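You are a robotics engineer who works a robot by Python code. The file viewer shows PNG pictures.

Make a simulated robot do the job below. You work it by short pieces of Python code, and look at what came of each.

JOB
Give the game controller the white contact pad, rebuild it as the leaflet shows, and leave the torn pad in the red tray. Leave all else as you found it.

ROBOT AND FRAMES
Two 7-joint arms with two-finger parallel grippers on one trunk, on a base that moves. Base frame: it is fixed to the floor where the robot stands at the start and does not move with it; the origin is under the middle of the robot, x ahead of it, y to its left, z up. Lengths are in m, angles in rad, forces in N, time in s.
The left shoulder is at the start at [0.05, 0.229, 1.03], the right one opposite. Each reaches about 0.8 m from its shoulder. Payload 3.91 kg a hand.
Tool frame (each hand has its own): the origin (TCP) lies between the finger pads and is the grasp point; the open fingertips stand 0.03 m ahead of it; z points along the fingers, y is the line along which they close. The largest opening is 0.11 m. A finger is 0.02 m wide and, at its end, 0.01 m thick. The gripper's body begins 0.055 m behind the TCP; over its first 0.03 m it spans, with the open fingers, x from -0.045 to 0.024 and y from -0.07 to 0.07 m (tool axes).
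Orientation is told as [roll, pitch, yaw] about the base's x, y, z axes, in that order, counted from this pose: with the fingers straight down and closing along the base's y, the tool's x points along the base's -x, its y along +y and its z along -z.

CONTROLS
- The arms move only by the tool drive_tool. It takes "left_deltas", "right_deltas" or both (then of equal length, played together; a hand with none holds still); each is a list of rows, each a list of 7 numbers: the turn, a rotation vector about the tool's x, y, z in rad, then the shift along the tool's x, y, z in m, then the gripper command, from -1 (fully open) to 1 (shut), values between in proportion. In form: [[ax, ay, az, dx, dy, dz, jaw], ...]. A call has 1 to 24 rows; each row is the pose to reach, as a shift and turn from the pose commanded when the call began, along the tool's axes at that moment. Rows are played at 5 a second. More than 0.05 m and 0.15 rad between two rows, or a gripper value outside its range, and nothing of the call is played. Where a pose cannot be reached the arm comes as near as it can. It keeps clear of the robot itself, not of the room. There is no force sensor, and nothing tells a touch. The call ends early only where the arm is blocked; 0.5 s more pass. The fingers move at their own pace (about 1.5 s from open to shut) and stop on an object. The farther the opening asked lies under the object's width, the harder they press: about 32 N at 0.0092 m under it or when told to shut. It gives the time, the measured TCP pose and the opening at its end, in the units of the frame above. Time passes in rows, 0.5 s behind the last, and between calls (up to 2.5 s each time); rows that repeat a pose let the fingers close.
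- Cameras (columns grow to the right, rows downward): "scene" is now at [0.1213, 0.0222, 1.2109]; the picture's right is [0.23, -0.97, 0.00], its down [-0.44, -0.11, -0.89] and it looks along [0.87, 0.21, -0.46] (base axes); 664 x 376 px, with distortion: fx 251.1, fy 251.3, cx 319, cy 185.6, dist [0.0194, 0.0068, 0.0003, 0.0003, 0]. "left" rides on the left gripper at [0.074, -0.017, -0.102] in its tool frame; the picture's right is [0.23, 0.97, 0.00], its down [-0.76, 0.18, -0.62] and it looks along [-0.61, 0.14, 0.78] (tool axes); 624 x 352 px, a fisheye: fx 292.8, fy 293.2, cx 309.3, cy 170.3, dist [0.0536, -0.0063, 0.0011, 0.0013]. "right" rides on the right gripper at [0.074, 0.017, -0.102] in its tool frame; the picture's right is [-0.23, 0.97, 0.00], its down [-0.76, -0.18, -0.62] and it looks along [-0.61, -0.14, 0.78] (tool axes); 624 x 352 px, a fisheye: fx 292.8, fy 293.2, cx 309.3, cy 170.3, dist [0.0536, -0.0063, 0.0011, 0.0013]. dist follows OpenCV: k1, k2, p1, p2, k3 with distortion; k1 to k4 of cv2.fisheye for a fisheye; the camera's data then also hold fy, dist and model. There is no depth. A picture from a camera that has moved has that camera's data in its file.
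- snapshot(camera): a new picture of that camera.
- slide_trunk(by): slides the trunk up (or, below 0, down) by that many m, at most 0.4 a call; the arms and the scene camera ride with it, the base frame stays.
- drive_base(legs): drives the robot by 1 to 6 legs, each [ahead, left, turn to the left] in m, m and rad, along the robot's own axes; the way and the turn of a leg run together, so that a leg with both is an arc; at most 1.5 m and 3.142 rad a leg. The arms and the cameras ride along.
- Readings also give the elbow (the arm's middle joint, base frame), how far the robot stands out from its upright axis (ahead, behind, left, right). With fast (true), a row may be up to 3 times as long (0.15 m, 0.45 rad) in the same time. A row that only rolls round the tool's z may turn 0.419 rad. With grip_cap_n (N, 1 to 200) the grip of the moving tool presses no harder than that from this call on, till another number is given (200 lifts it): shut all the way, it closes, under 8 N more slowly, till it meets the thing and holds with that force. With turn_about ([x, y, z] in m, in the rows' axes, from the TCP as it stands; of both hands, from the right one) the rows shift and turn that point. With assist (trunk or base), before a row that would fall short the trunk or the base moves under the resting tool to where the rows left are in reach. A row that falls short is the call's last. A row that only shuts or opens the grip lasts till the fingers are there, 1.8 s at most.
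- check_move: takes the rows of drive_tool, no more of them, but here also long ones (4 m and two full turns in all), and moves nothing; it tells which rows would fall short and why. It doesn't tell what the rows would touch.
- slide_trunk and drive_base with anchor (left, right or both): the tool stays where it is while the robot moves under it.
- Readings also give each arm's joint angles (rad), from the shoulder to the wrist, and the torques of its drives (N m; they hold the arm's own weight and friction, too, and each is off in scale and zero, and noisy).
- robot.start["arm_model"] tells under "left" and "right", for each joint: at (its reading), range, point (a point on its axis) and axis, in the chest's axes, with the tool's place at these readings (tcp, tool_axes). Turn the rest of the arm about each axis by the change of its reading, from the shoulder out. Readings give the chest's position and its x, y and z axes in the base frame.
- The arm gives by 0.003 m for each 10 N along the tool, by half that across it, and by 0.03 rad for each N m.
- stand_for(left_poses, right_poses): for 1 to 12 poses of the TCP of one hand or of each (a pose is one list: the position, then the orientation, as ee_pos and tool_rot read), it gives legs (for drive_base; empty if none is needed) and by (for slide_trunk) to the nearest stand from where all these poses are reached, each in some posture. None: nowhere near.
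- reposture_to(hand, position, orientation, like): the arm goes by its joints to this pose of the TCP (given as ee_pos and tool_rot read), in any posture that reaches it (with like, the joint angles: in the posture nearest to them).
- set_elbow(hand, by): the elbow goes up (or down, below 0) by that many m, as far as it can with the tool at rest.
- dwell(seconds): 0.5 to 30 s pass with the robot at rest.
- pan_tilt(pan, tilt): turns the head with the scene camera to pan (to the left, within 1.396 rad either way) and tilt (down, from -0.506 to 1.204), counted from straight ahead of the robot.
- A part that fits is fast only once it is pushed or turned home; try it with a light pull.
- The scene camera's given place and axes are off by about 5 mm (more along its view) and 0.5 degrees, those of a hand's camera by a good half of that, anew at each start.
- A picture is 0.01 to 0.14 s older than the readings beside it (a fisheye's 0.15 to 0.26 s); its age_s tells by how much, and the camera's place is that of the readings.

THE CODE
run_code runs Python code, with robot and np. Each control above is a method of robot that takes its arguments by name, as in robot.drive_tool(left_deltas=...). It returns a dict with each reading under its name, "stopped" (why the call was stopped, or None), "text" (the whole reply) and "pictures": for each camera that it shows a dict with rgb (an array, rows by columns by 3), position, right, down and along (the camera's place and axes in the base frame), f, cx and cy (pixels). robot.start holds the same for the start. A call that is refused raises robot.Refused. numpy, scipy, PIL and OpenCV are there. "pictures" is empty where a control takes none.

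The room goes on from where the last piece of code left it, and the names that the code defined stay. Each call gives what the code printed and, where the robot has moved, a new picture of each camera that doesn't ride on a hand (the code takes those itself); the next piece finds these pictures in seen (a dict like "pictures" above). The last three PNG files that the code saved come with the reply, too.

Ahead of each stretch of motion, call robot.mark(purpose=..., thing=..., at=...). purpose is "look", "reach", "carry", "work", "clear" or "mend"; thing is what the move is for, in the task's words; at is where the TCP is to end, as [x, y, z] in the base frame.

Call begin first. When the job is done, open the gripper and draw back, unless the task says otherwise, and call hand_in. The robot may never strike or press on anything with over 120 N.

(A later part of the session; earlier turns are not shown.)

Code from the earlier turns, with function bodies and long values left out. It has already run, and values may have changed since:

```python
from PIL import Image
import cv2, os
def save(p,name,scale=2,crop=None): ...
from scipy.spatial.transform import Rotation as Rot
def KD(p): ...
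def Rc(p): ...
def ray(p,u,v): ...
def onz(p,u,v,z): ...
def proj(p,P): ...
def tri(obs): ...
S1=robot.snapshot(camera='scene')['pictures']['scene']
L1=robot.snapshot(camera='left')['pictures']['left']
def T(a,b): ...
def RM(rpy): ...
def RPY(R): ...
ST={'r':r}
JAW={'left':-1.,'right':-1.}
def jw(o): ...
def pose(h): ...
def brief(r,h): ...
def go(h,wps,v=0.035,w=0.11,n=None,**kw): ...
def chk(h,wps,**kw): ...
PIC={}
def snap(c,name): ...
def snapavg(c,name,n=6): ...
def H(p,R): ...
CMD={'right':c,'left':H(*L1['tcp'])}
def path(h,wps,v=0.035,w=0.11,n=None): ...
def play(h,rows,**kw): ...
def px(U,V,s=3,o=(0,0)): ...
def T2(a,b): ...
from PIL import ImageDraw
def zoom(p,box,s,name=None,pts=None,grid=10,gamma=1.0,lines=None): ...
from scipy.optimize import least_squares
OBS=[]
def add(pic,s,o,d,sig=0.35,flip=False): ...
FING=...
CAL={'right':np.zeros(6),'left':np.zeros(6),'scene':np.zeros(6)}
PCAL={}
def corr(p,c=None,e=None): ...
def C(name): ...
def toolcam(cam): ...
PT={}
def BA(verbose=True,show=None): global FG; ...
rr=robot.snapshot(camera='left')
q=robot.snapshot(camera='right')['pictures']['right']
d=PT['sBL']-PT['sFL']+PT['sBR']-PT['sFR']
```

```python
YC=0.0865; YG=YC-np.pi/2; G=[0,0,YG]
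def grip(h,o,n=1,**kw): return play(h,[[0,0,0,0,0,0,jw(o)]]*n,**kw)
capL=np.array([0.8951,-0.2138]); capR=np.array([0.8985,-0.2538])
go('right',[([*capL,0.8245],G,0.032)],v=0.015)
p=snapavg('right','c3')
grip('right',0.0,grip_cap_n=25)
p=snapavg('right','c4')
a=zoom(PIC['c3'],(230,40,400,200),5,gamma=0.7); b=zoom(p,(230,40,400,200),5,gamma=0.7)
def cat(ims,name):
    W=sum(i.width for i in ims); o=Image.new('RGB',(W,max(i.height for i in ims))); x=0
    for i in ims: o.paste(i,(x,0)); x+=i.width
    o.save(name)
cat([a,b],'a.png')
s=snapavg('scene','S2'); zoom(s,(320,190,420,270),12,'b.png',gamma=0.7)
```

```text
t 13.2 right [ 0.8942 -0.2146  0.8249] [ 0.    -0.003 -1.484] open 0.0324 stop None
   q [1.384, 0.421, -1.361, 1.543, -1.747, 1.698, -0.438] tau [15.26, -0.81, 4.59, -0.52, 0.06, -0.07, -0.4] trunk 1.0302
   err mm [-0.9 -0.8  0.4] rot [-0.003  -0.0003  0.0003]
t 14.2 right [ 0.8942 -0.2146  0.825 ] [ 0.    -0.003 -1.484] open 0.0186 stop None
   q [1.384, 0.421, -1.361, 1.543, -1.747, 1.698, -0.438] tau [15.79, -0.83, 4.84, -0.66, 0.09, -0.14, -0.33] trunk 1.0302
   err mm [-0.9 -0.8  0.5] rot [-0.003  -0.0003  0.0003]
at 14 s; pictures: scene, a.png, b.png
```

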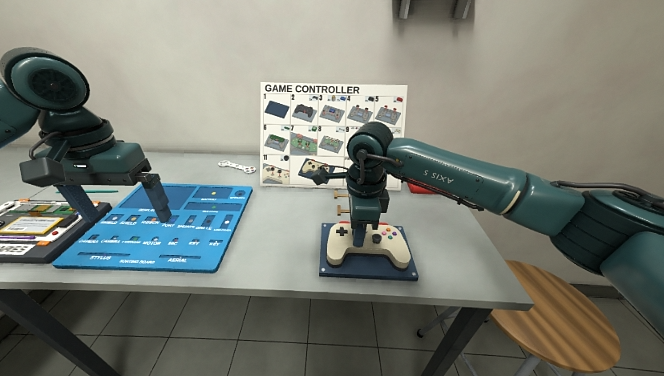

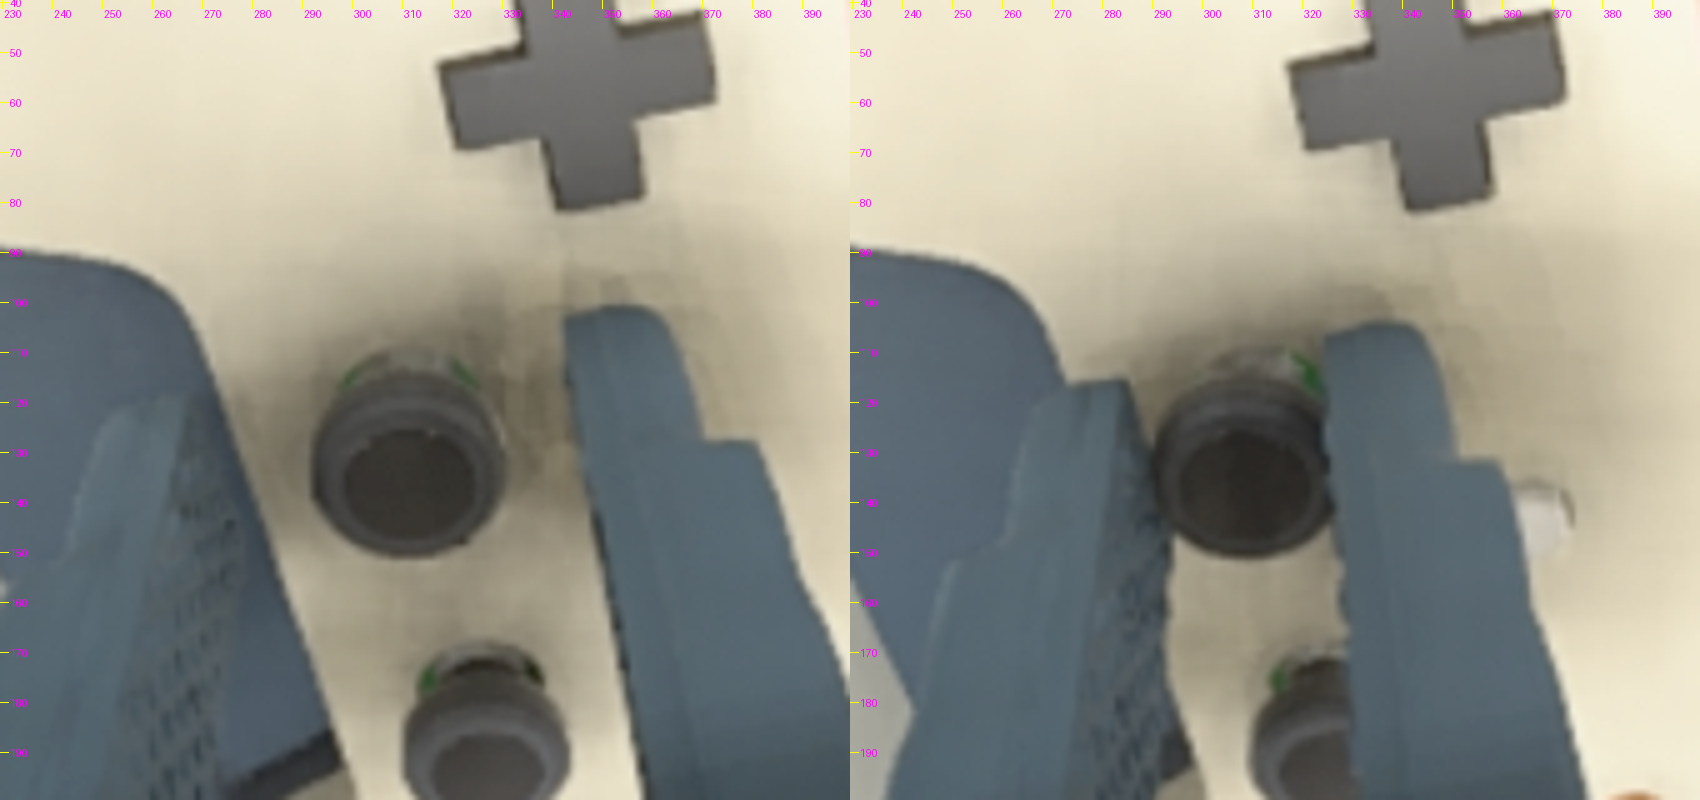

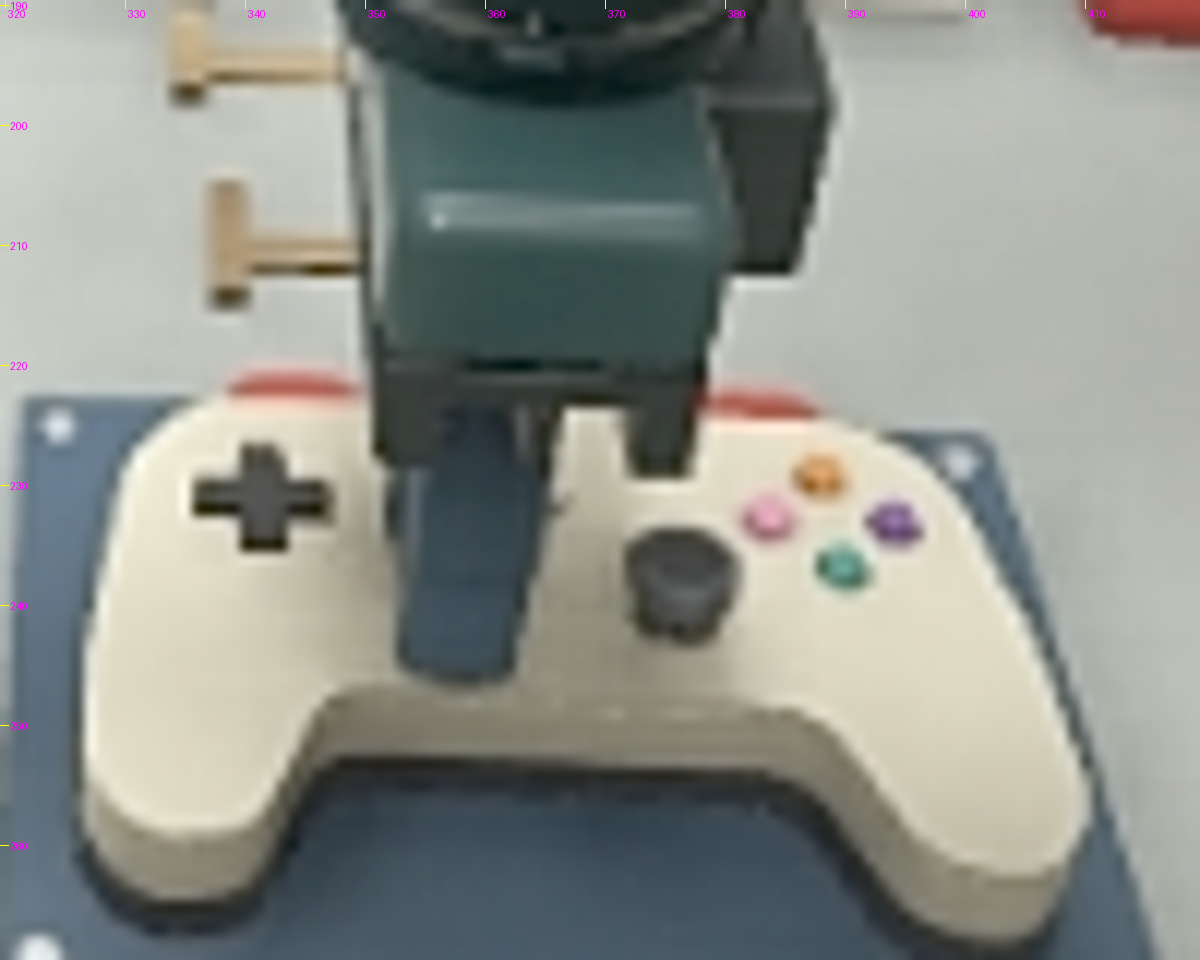

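```python
robot.mark(purpose='work',thing='left stick cap',at=[*capL,0.855])
go('right',[([*(capL+[0.0006,0.0003]),0.835],G,None,0.004),([*(capL+[0.0006,0.0003]),0.856],G,None,0.012)])
p=snapavg('right','c5'); zoom(p,(230,20,420,200),6,'a.png',gamma=0.7)
s=snapavg('scene','S3'); zoom(s,(320,190,420,270),12,'b.png',gamma=0.7)
```

```text
t 15.9 right [ 0.8944 -0.2149  0.8569] [ 0.000e+00 -1.000e-03 -1.486e+00] open 0.0186 stop None
   q [1.435, 0.417, -1.332, 1.539, -1.703, 1.751, -0.436] tau [16.75, -1.08, 5.65, -1.09, 0.17, 0.01, -0.32] trunk 1.0302
   err mm [-1.3 -1.4  0.9] rot [-0.001  -0.0001 -0.0017]
at 16 s; pictures: scene, a.png, b.png
```

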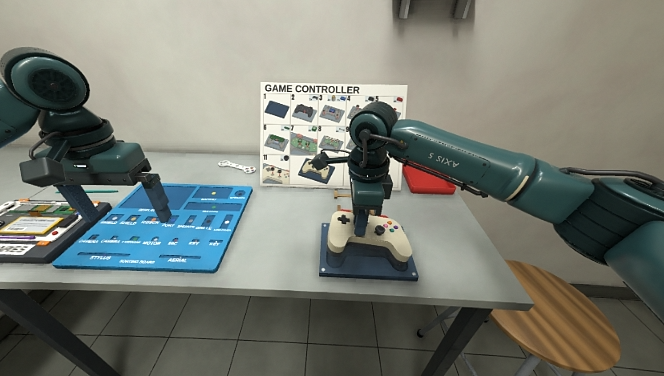

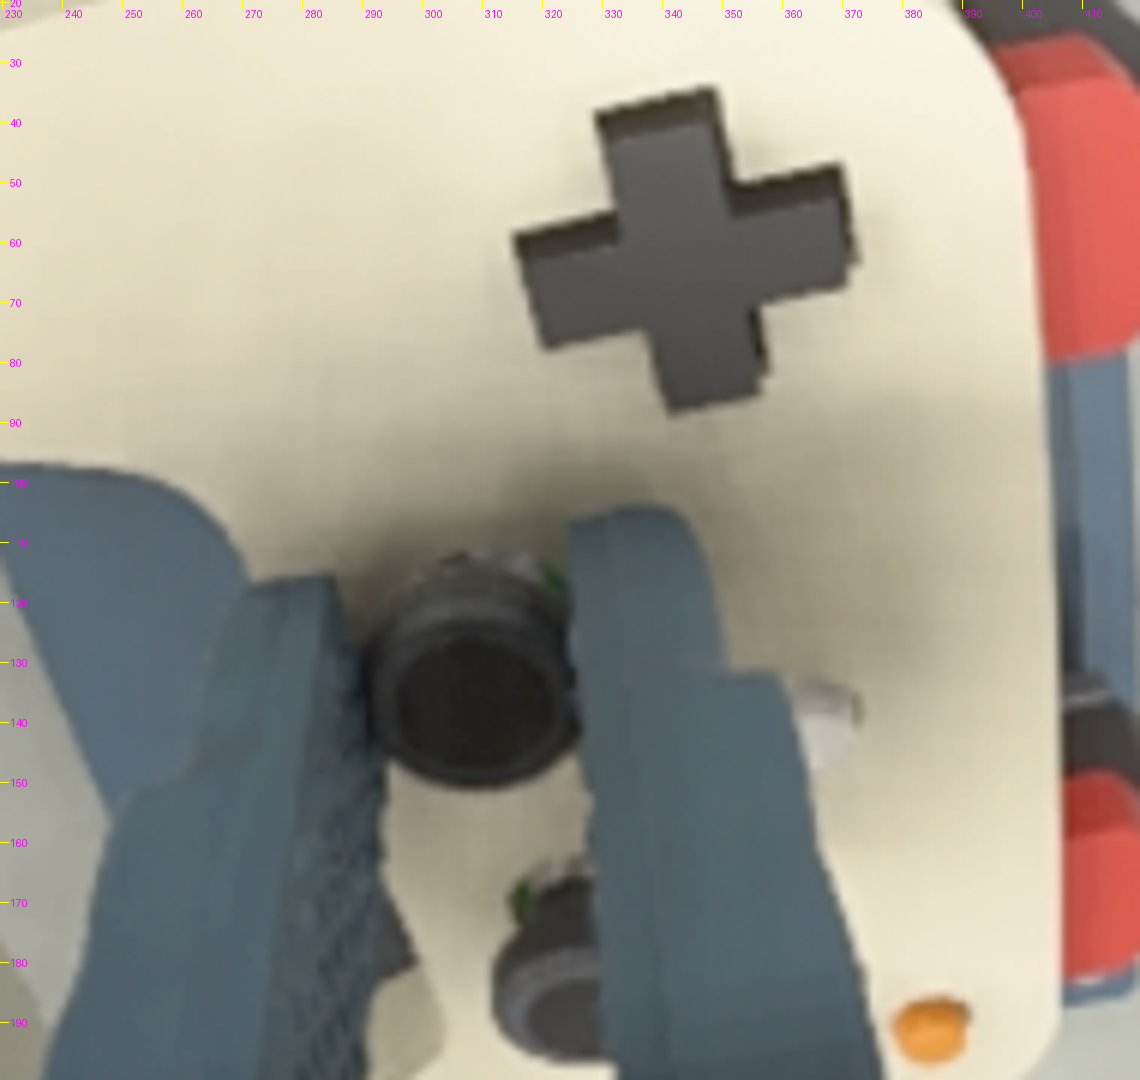

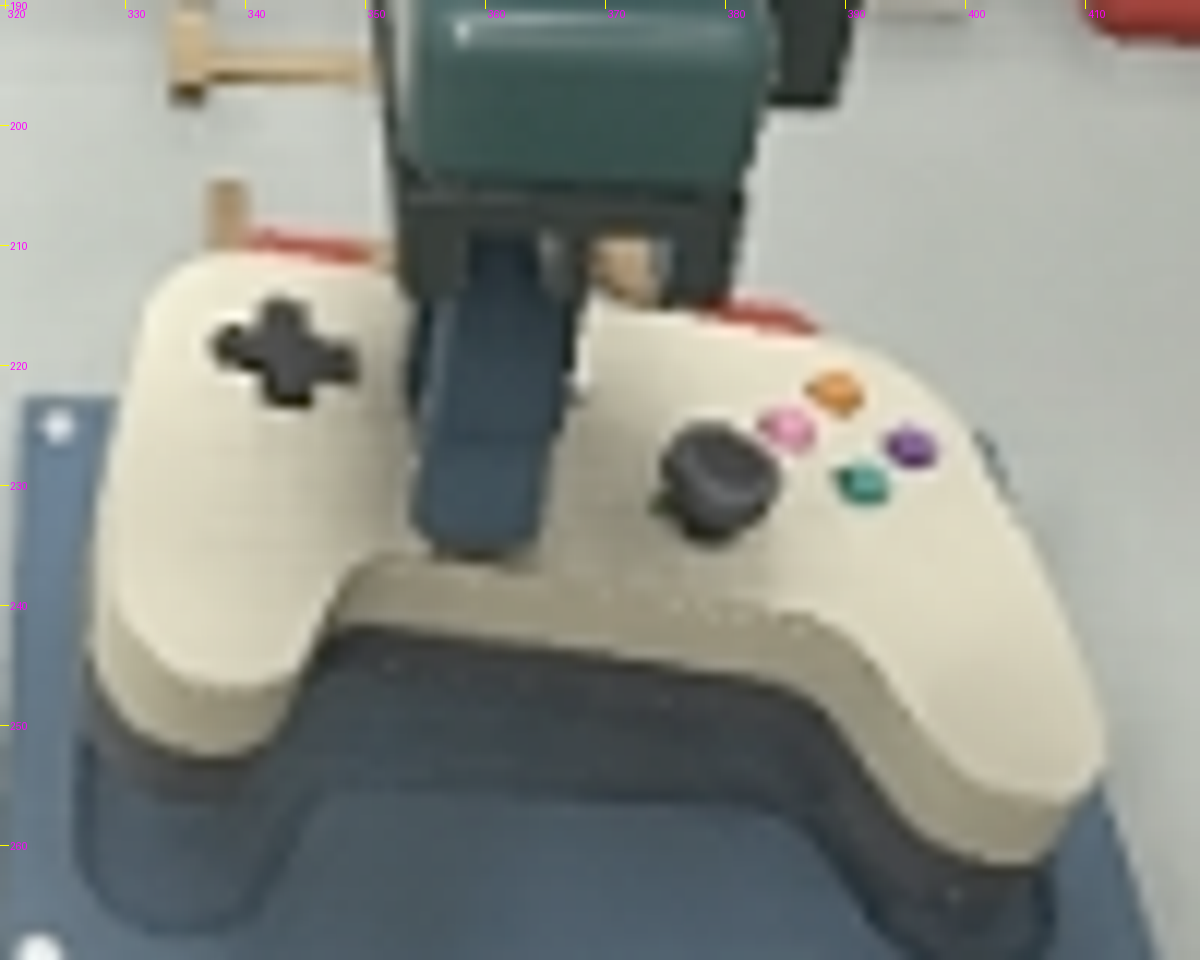

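```python
robot.mark(purpose='mend',thing='game controller',at=[*capL,0.8245])
go('right',[([*(capL+[0.0012,0.0008]),0.835],G,None,0.007),([*(capL+[0.0012,0.0008]),0.8243],G,None,0.003)])
p=snapavg('right','c6'); zoom(p,(200,0,440,200),6,'a.png',gamma=0.7)
s=snapavg('scene','S4'); cat([zoom(PIC['S2'],(315,210,425,285),8,gamma=0.7),zoom(s,(315,210,425,285),8,gamma=0.7)],'b.png')
```

```text
t 17.6 right [ 0.8951 -0.2134  0.8272] [ 1.000e-03 -1.000e-03 -1.484e+00] open 0.0186 stop None
   q [1.388, 0.419, -1.36, 1.534, -1.745, 1.696, -0.445] tau [13.46, 0.38, 4.01, -0.95, -0.06, -0.14, -0.41] trunk 1.0303
   err mm [-1.2 -0.4  2.9] rot [-0.0009 -0.0011  0.0003]
at 18 s; pictures: scene, a.png, b.png
```

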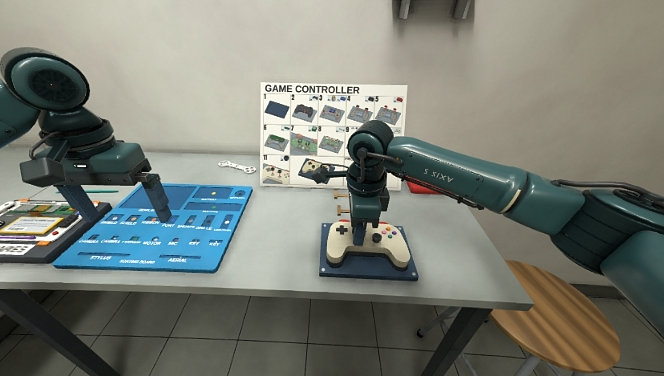

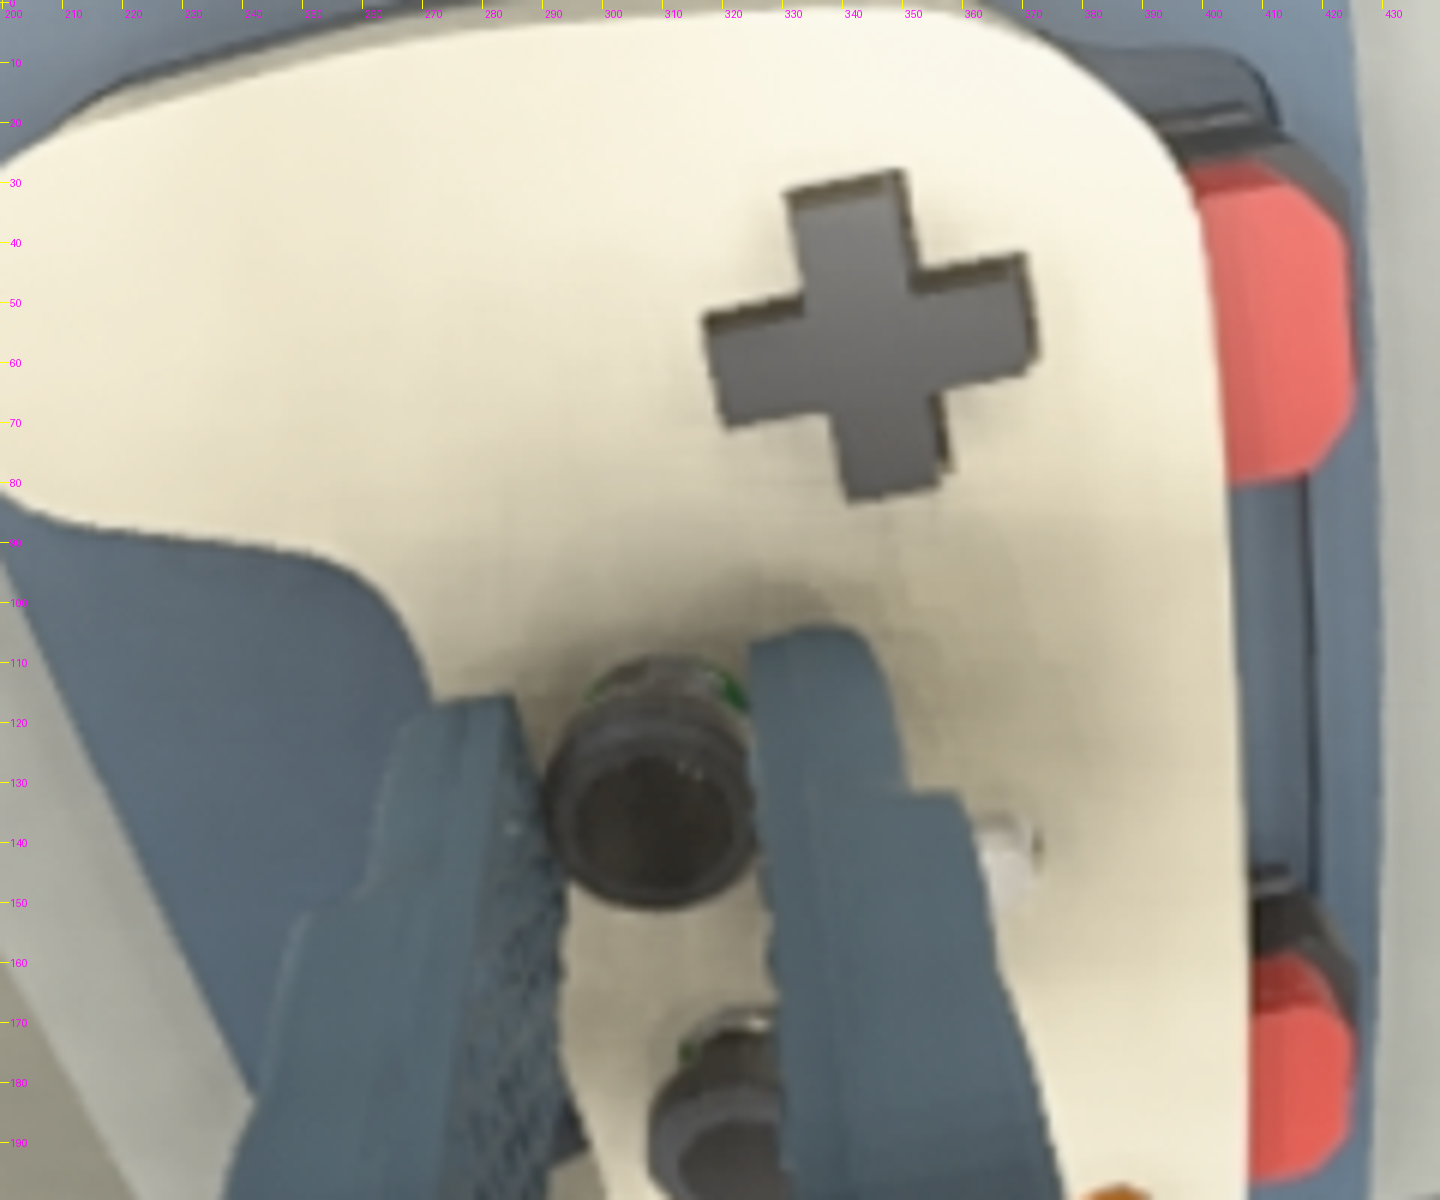

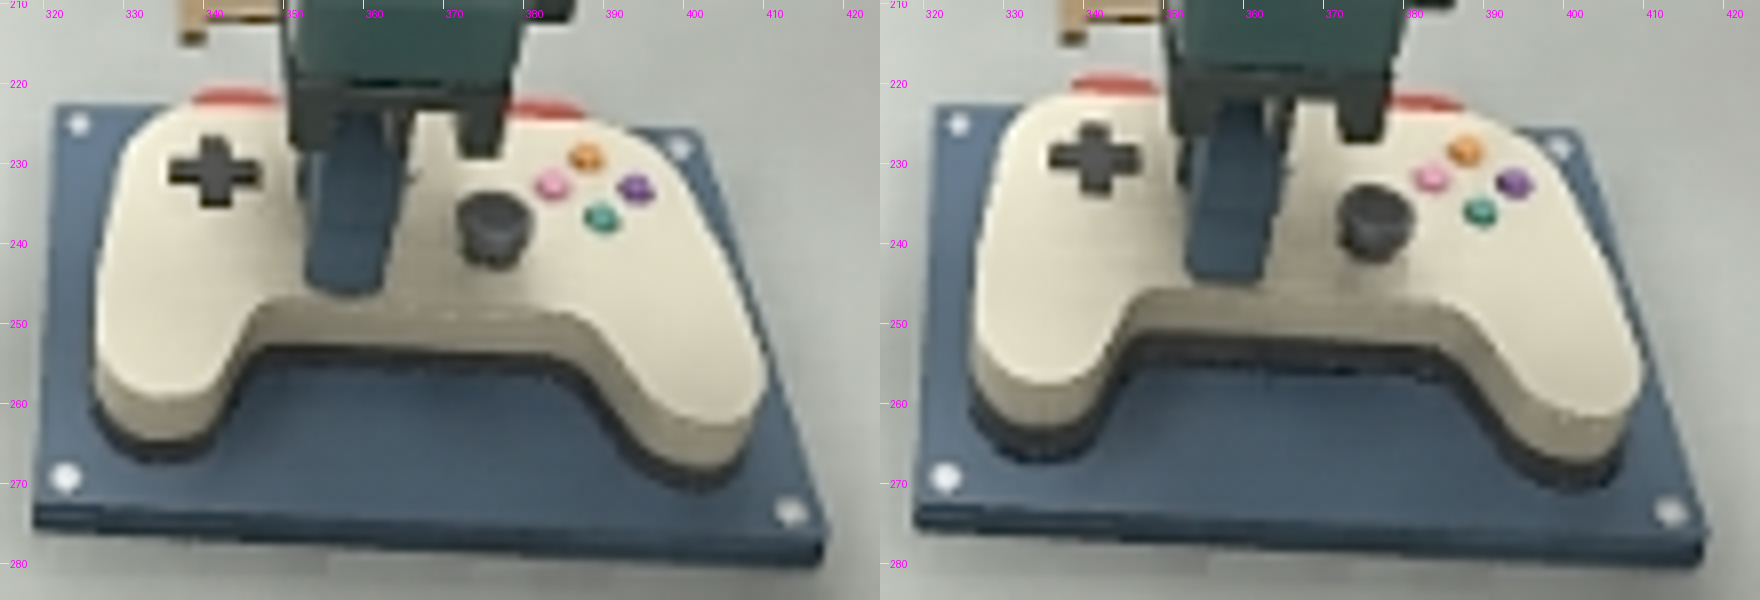

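```python
cat([zoom(PIC['c4'],(160,0,460,230),3,gamma=0.6),zoom(PIC['c6'],(160,0,460,230),3,gamma=0.6)],'a.png')
g=lambda k:cv2.cvtColor(PIC[k]['rgb'],cv2.COLOR_RGB2GRAY)
m=np.stack([g('c4'),g('c6'),g('c6')],2); zoom({'rgb':m},(150,0,480,230),5,'b.png',gamma=0.6)
m=np.stack([g('S2'),g('S4'),g('S4')],2); zoom({'rgb':m},(315,210,425,285),14,'c.png',gamma=0.6)
print(PIC['c4']['position'],PIC['c6']['position'])
```

```text
[ 0.9048 -0.138   0.9275] [ 0.9071 -0.1386  0.9291]
at 18 s; pictures: a.png, b.png, c.png
```

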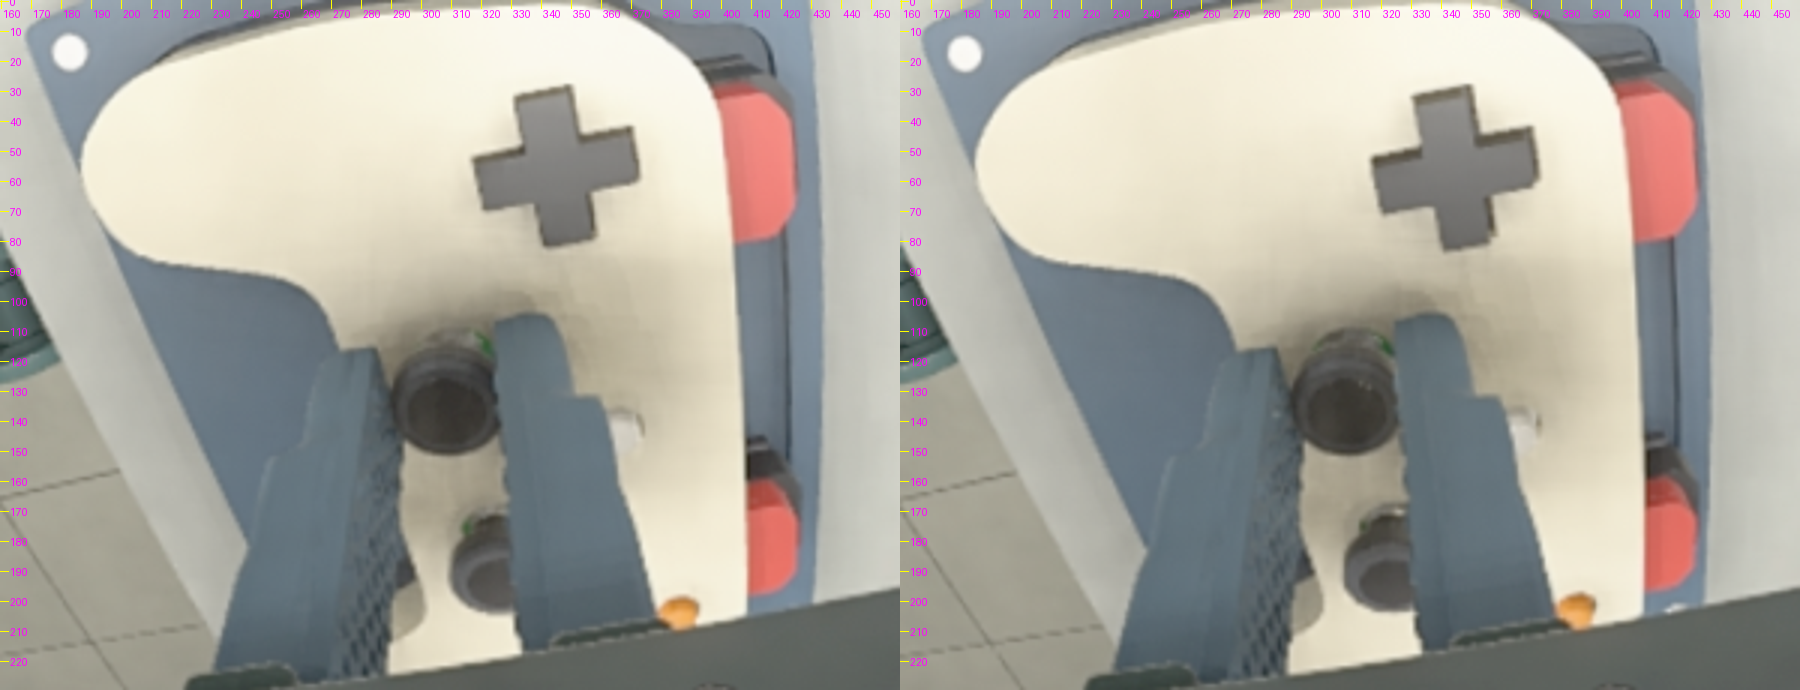

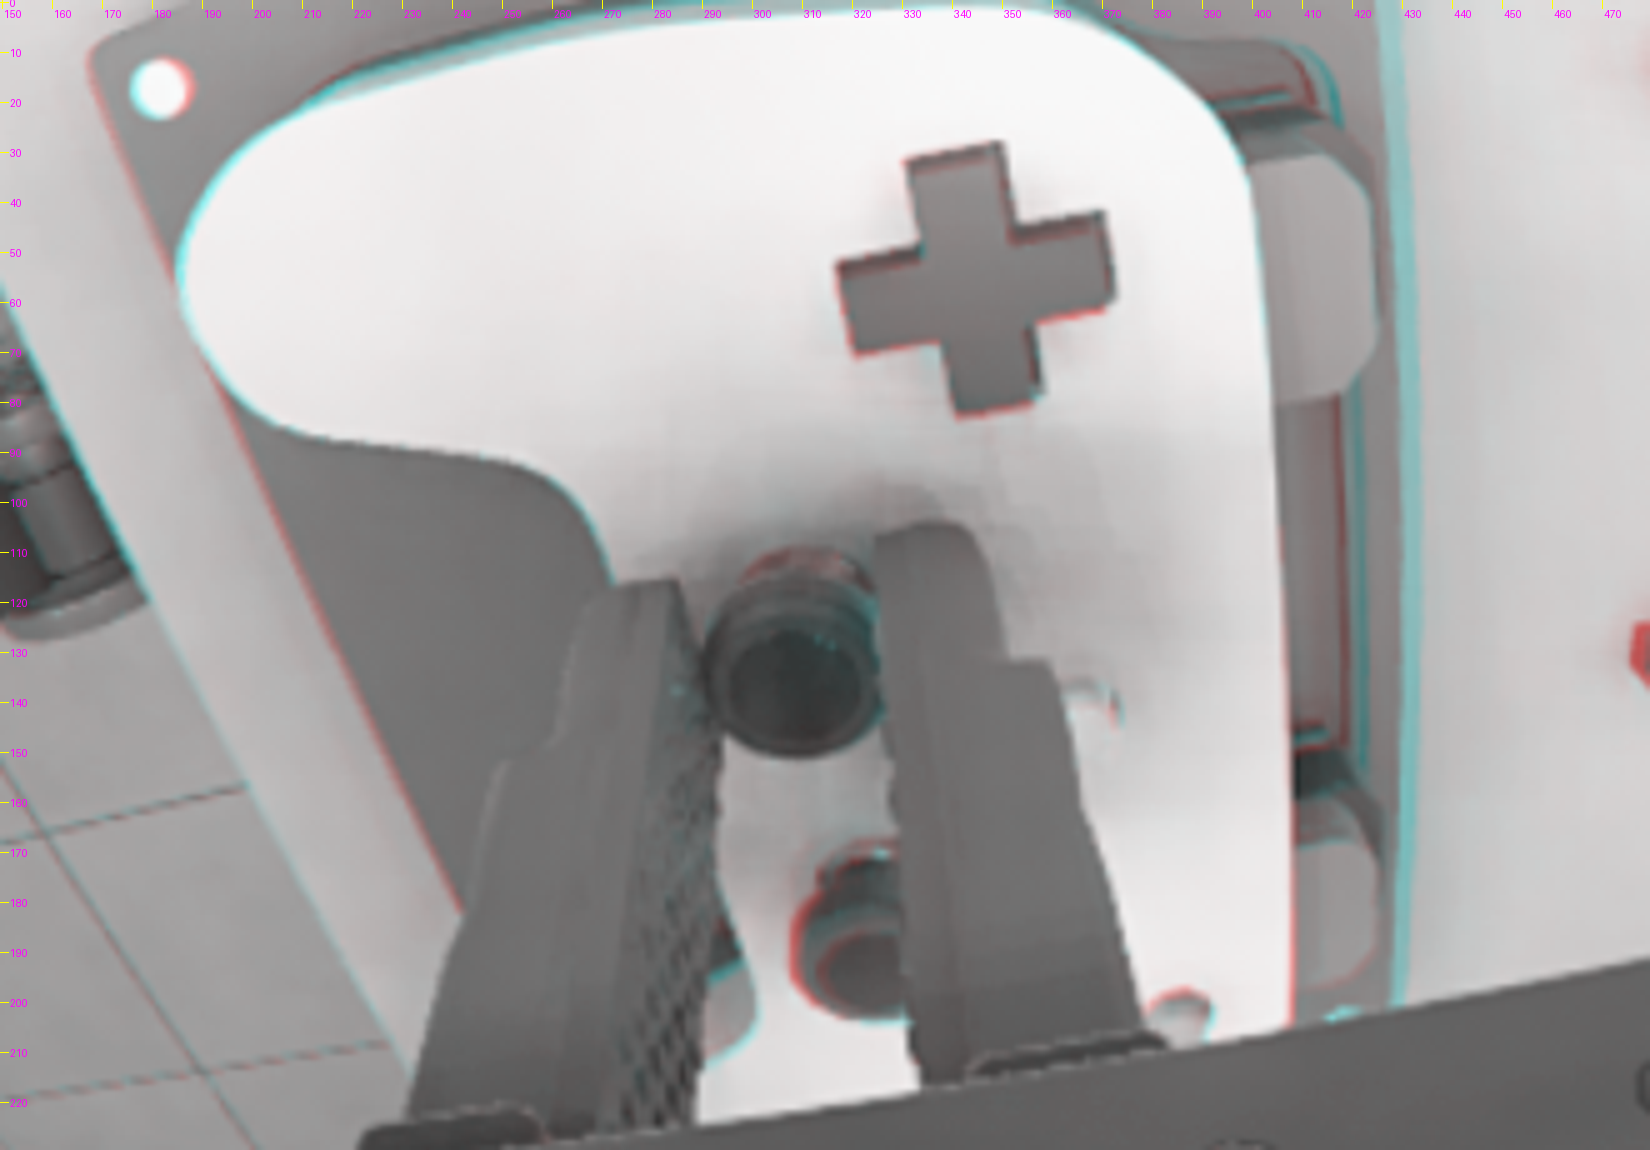

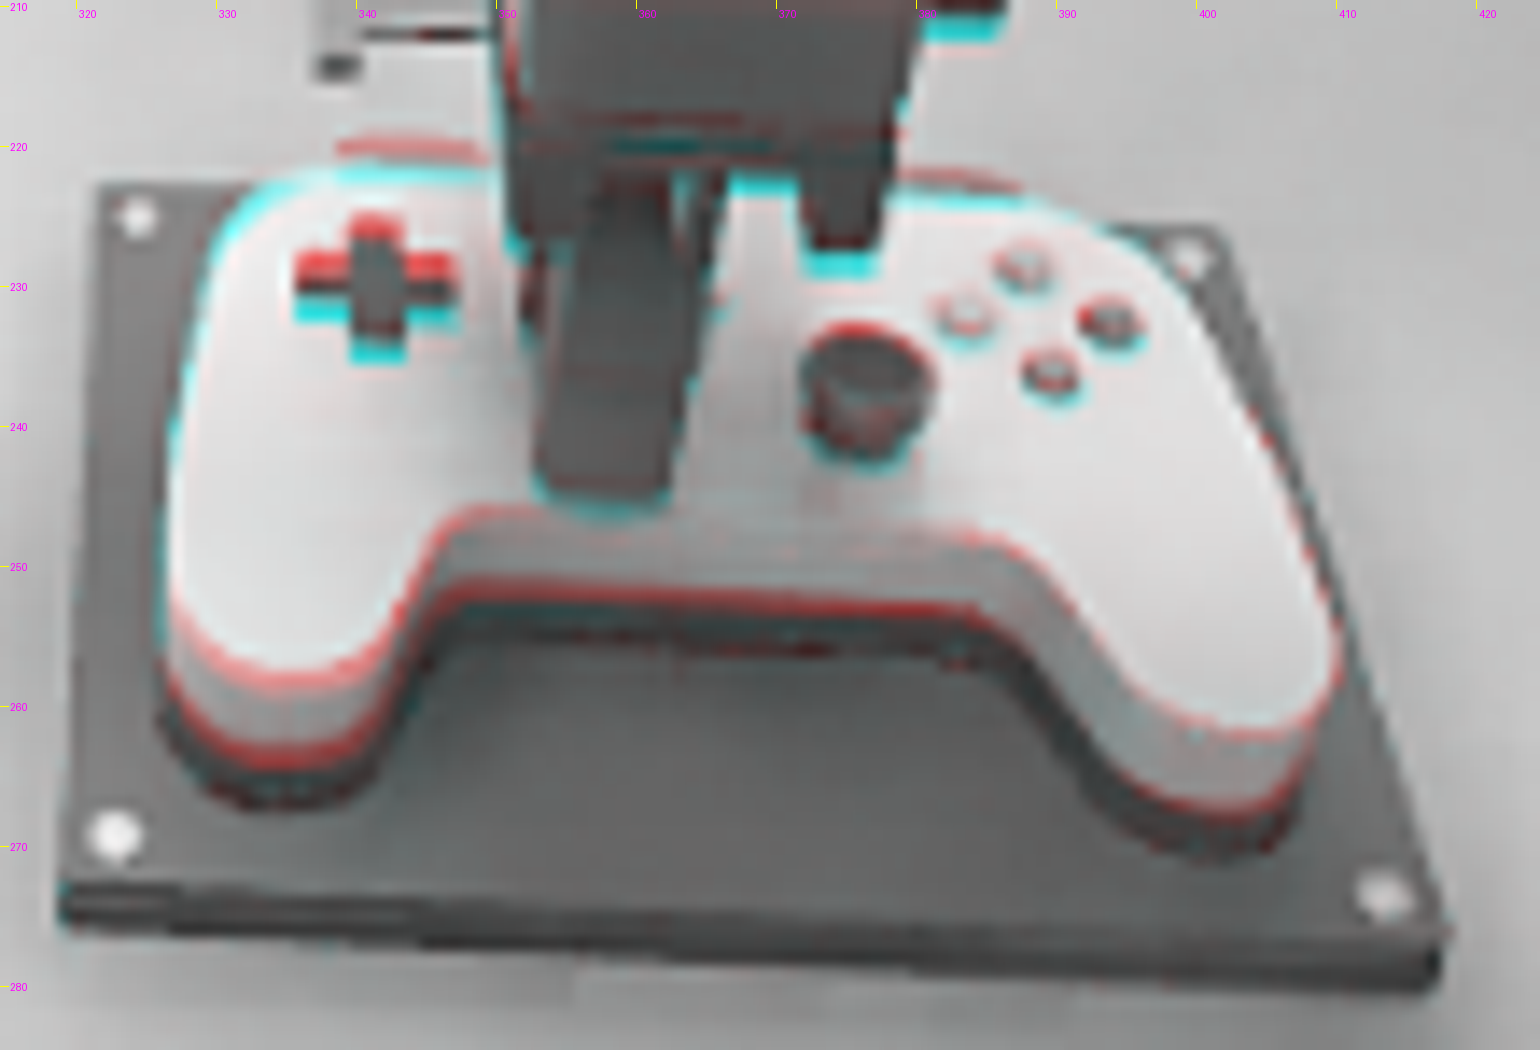

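```python
go('right',[([*(capL+[-0.0002,-0.0005]),0.8245],G,None,0.001)],n=2)
p=snapavg('right','c7'); s=snapavg('scene','S5')
m=np.stack([g('c4'),g('c7'),g('c7')],2); zoom({'rgb':m},(150,0,480,230),4,'b.png',gamma=0.6)
m=np.stack([g('S2'),g('S5'),g('S5')],2); zoom({'rgb':m},(315,210,425,285),12,'c.png',gamma=0.6)
```

```text
t 18.3 right [ 0.8947 -0.2138  0.8272] [ 0.006  0.    -1.484] open 0.0186 stop None
   q [1.388, 0.422, -1.36, 1.541, -1.745, 1.695, -0.443] tau [12.5, 0.12, 3.6, -0.31, 0.08, 0.13, -0.33] trunk 1.0302
   err mm [-0.2  0.5  2.7] rot [ 0.0005 -0.006   0.0003]
at 18 s; pictures: scene, b.png, c.png
```

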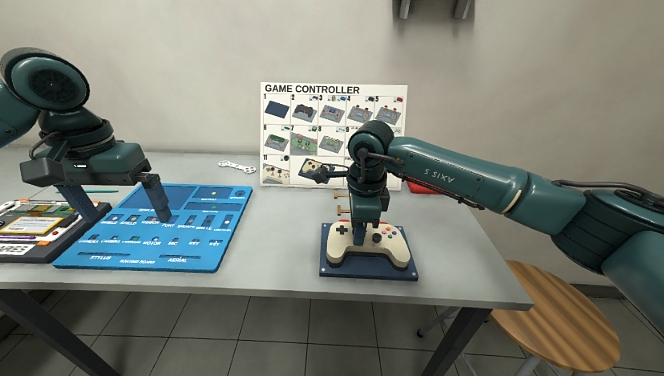

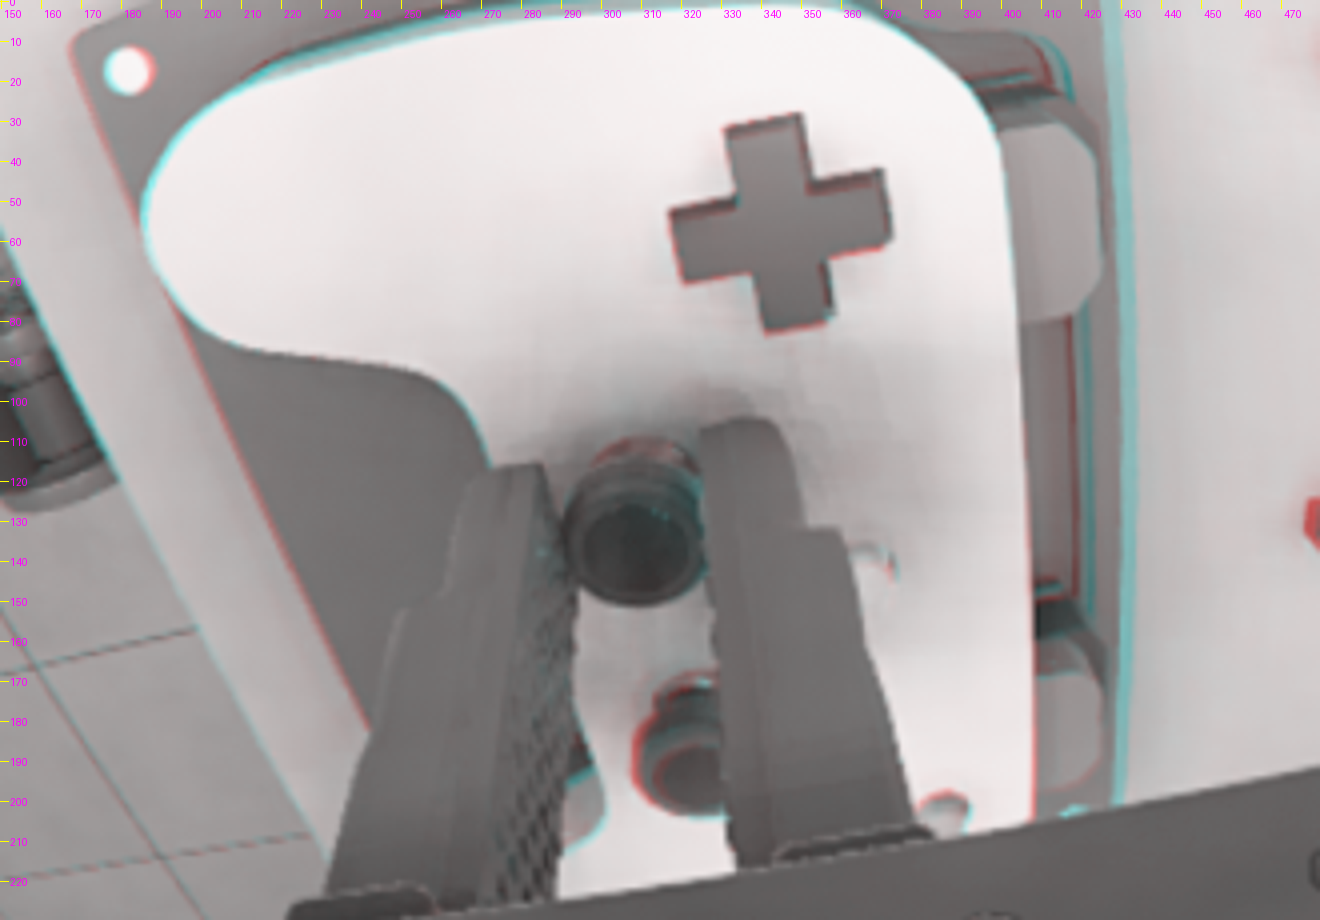

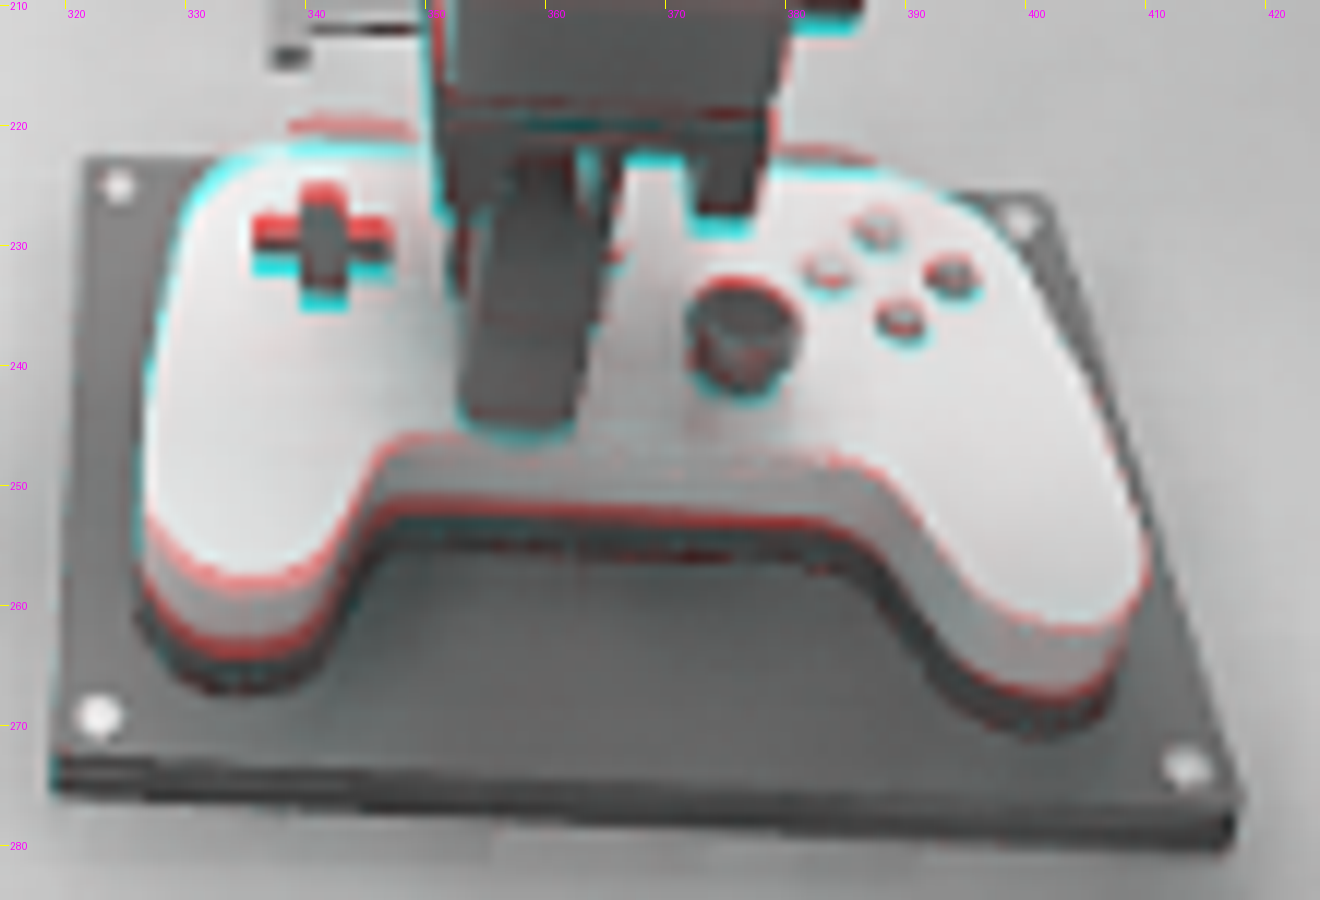

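```python
q=capL+[-0.0007,-0.0005]
def rows_abs(h,pts,jaw=None):
    M=CMD[h]; out=[]
    for pt in pts:
        p=np.array(pt[0],float); R=M[:3,:3] if len(pt)<2 or pt[1] is None else RM(pt[1])
        out.append([float(x) for x in [*Rot.from_matrix(M[:3,:3].T@R).as_rotvec(),*(M[:3,:3].T@(p-M[:3,3])),JAW[h] if jaw is None else jaw]])
    return out
play('right',rows_abs('right',[([*q,0.8275],),([*q,0.829],),([*q,0.828],),([*q,0.826],),([*q,0.8242],)]))
p=snapavg('right','c8'); s=snapavg('scene','S6')
m=np.stack([g('c4'),g('c8'),g('c8')],2); zoom({'rgb':m},(150,0,480,230),4,'b.png',gamma=0.6)
m=np.stack([g('S2'),g('S6'),g('S6')],2); zoom({'rgb':m},(315,210,425,285),12,'c.png',gamma=0.6)
```

```text
t 19.8 right [ 0.8942 -0.2147  0.826 ] [ 0.002 -0.002 -1.487] open 0.0186 stop None
   q [1.386, 0.424, -1.361, 1.546, -1.745, 1.698, -0.438] tau [15.11, -0.93, 4.7, -1.16, 0.21, -0.16, -0.32] trunk 1.0302
   err mm [-0.2 -0.4  1.8] rot [-0.0018 -0.0022 -0.0027]
at 20 s; pictures: scene, b.png, c.png
```

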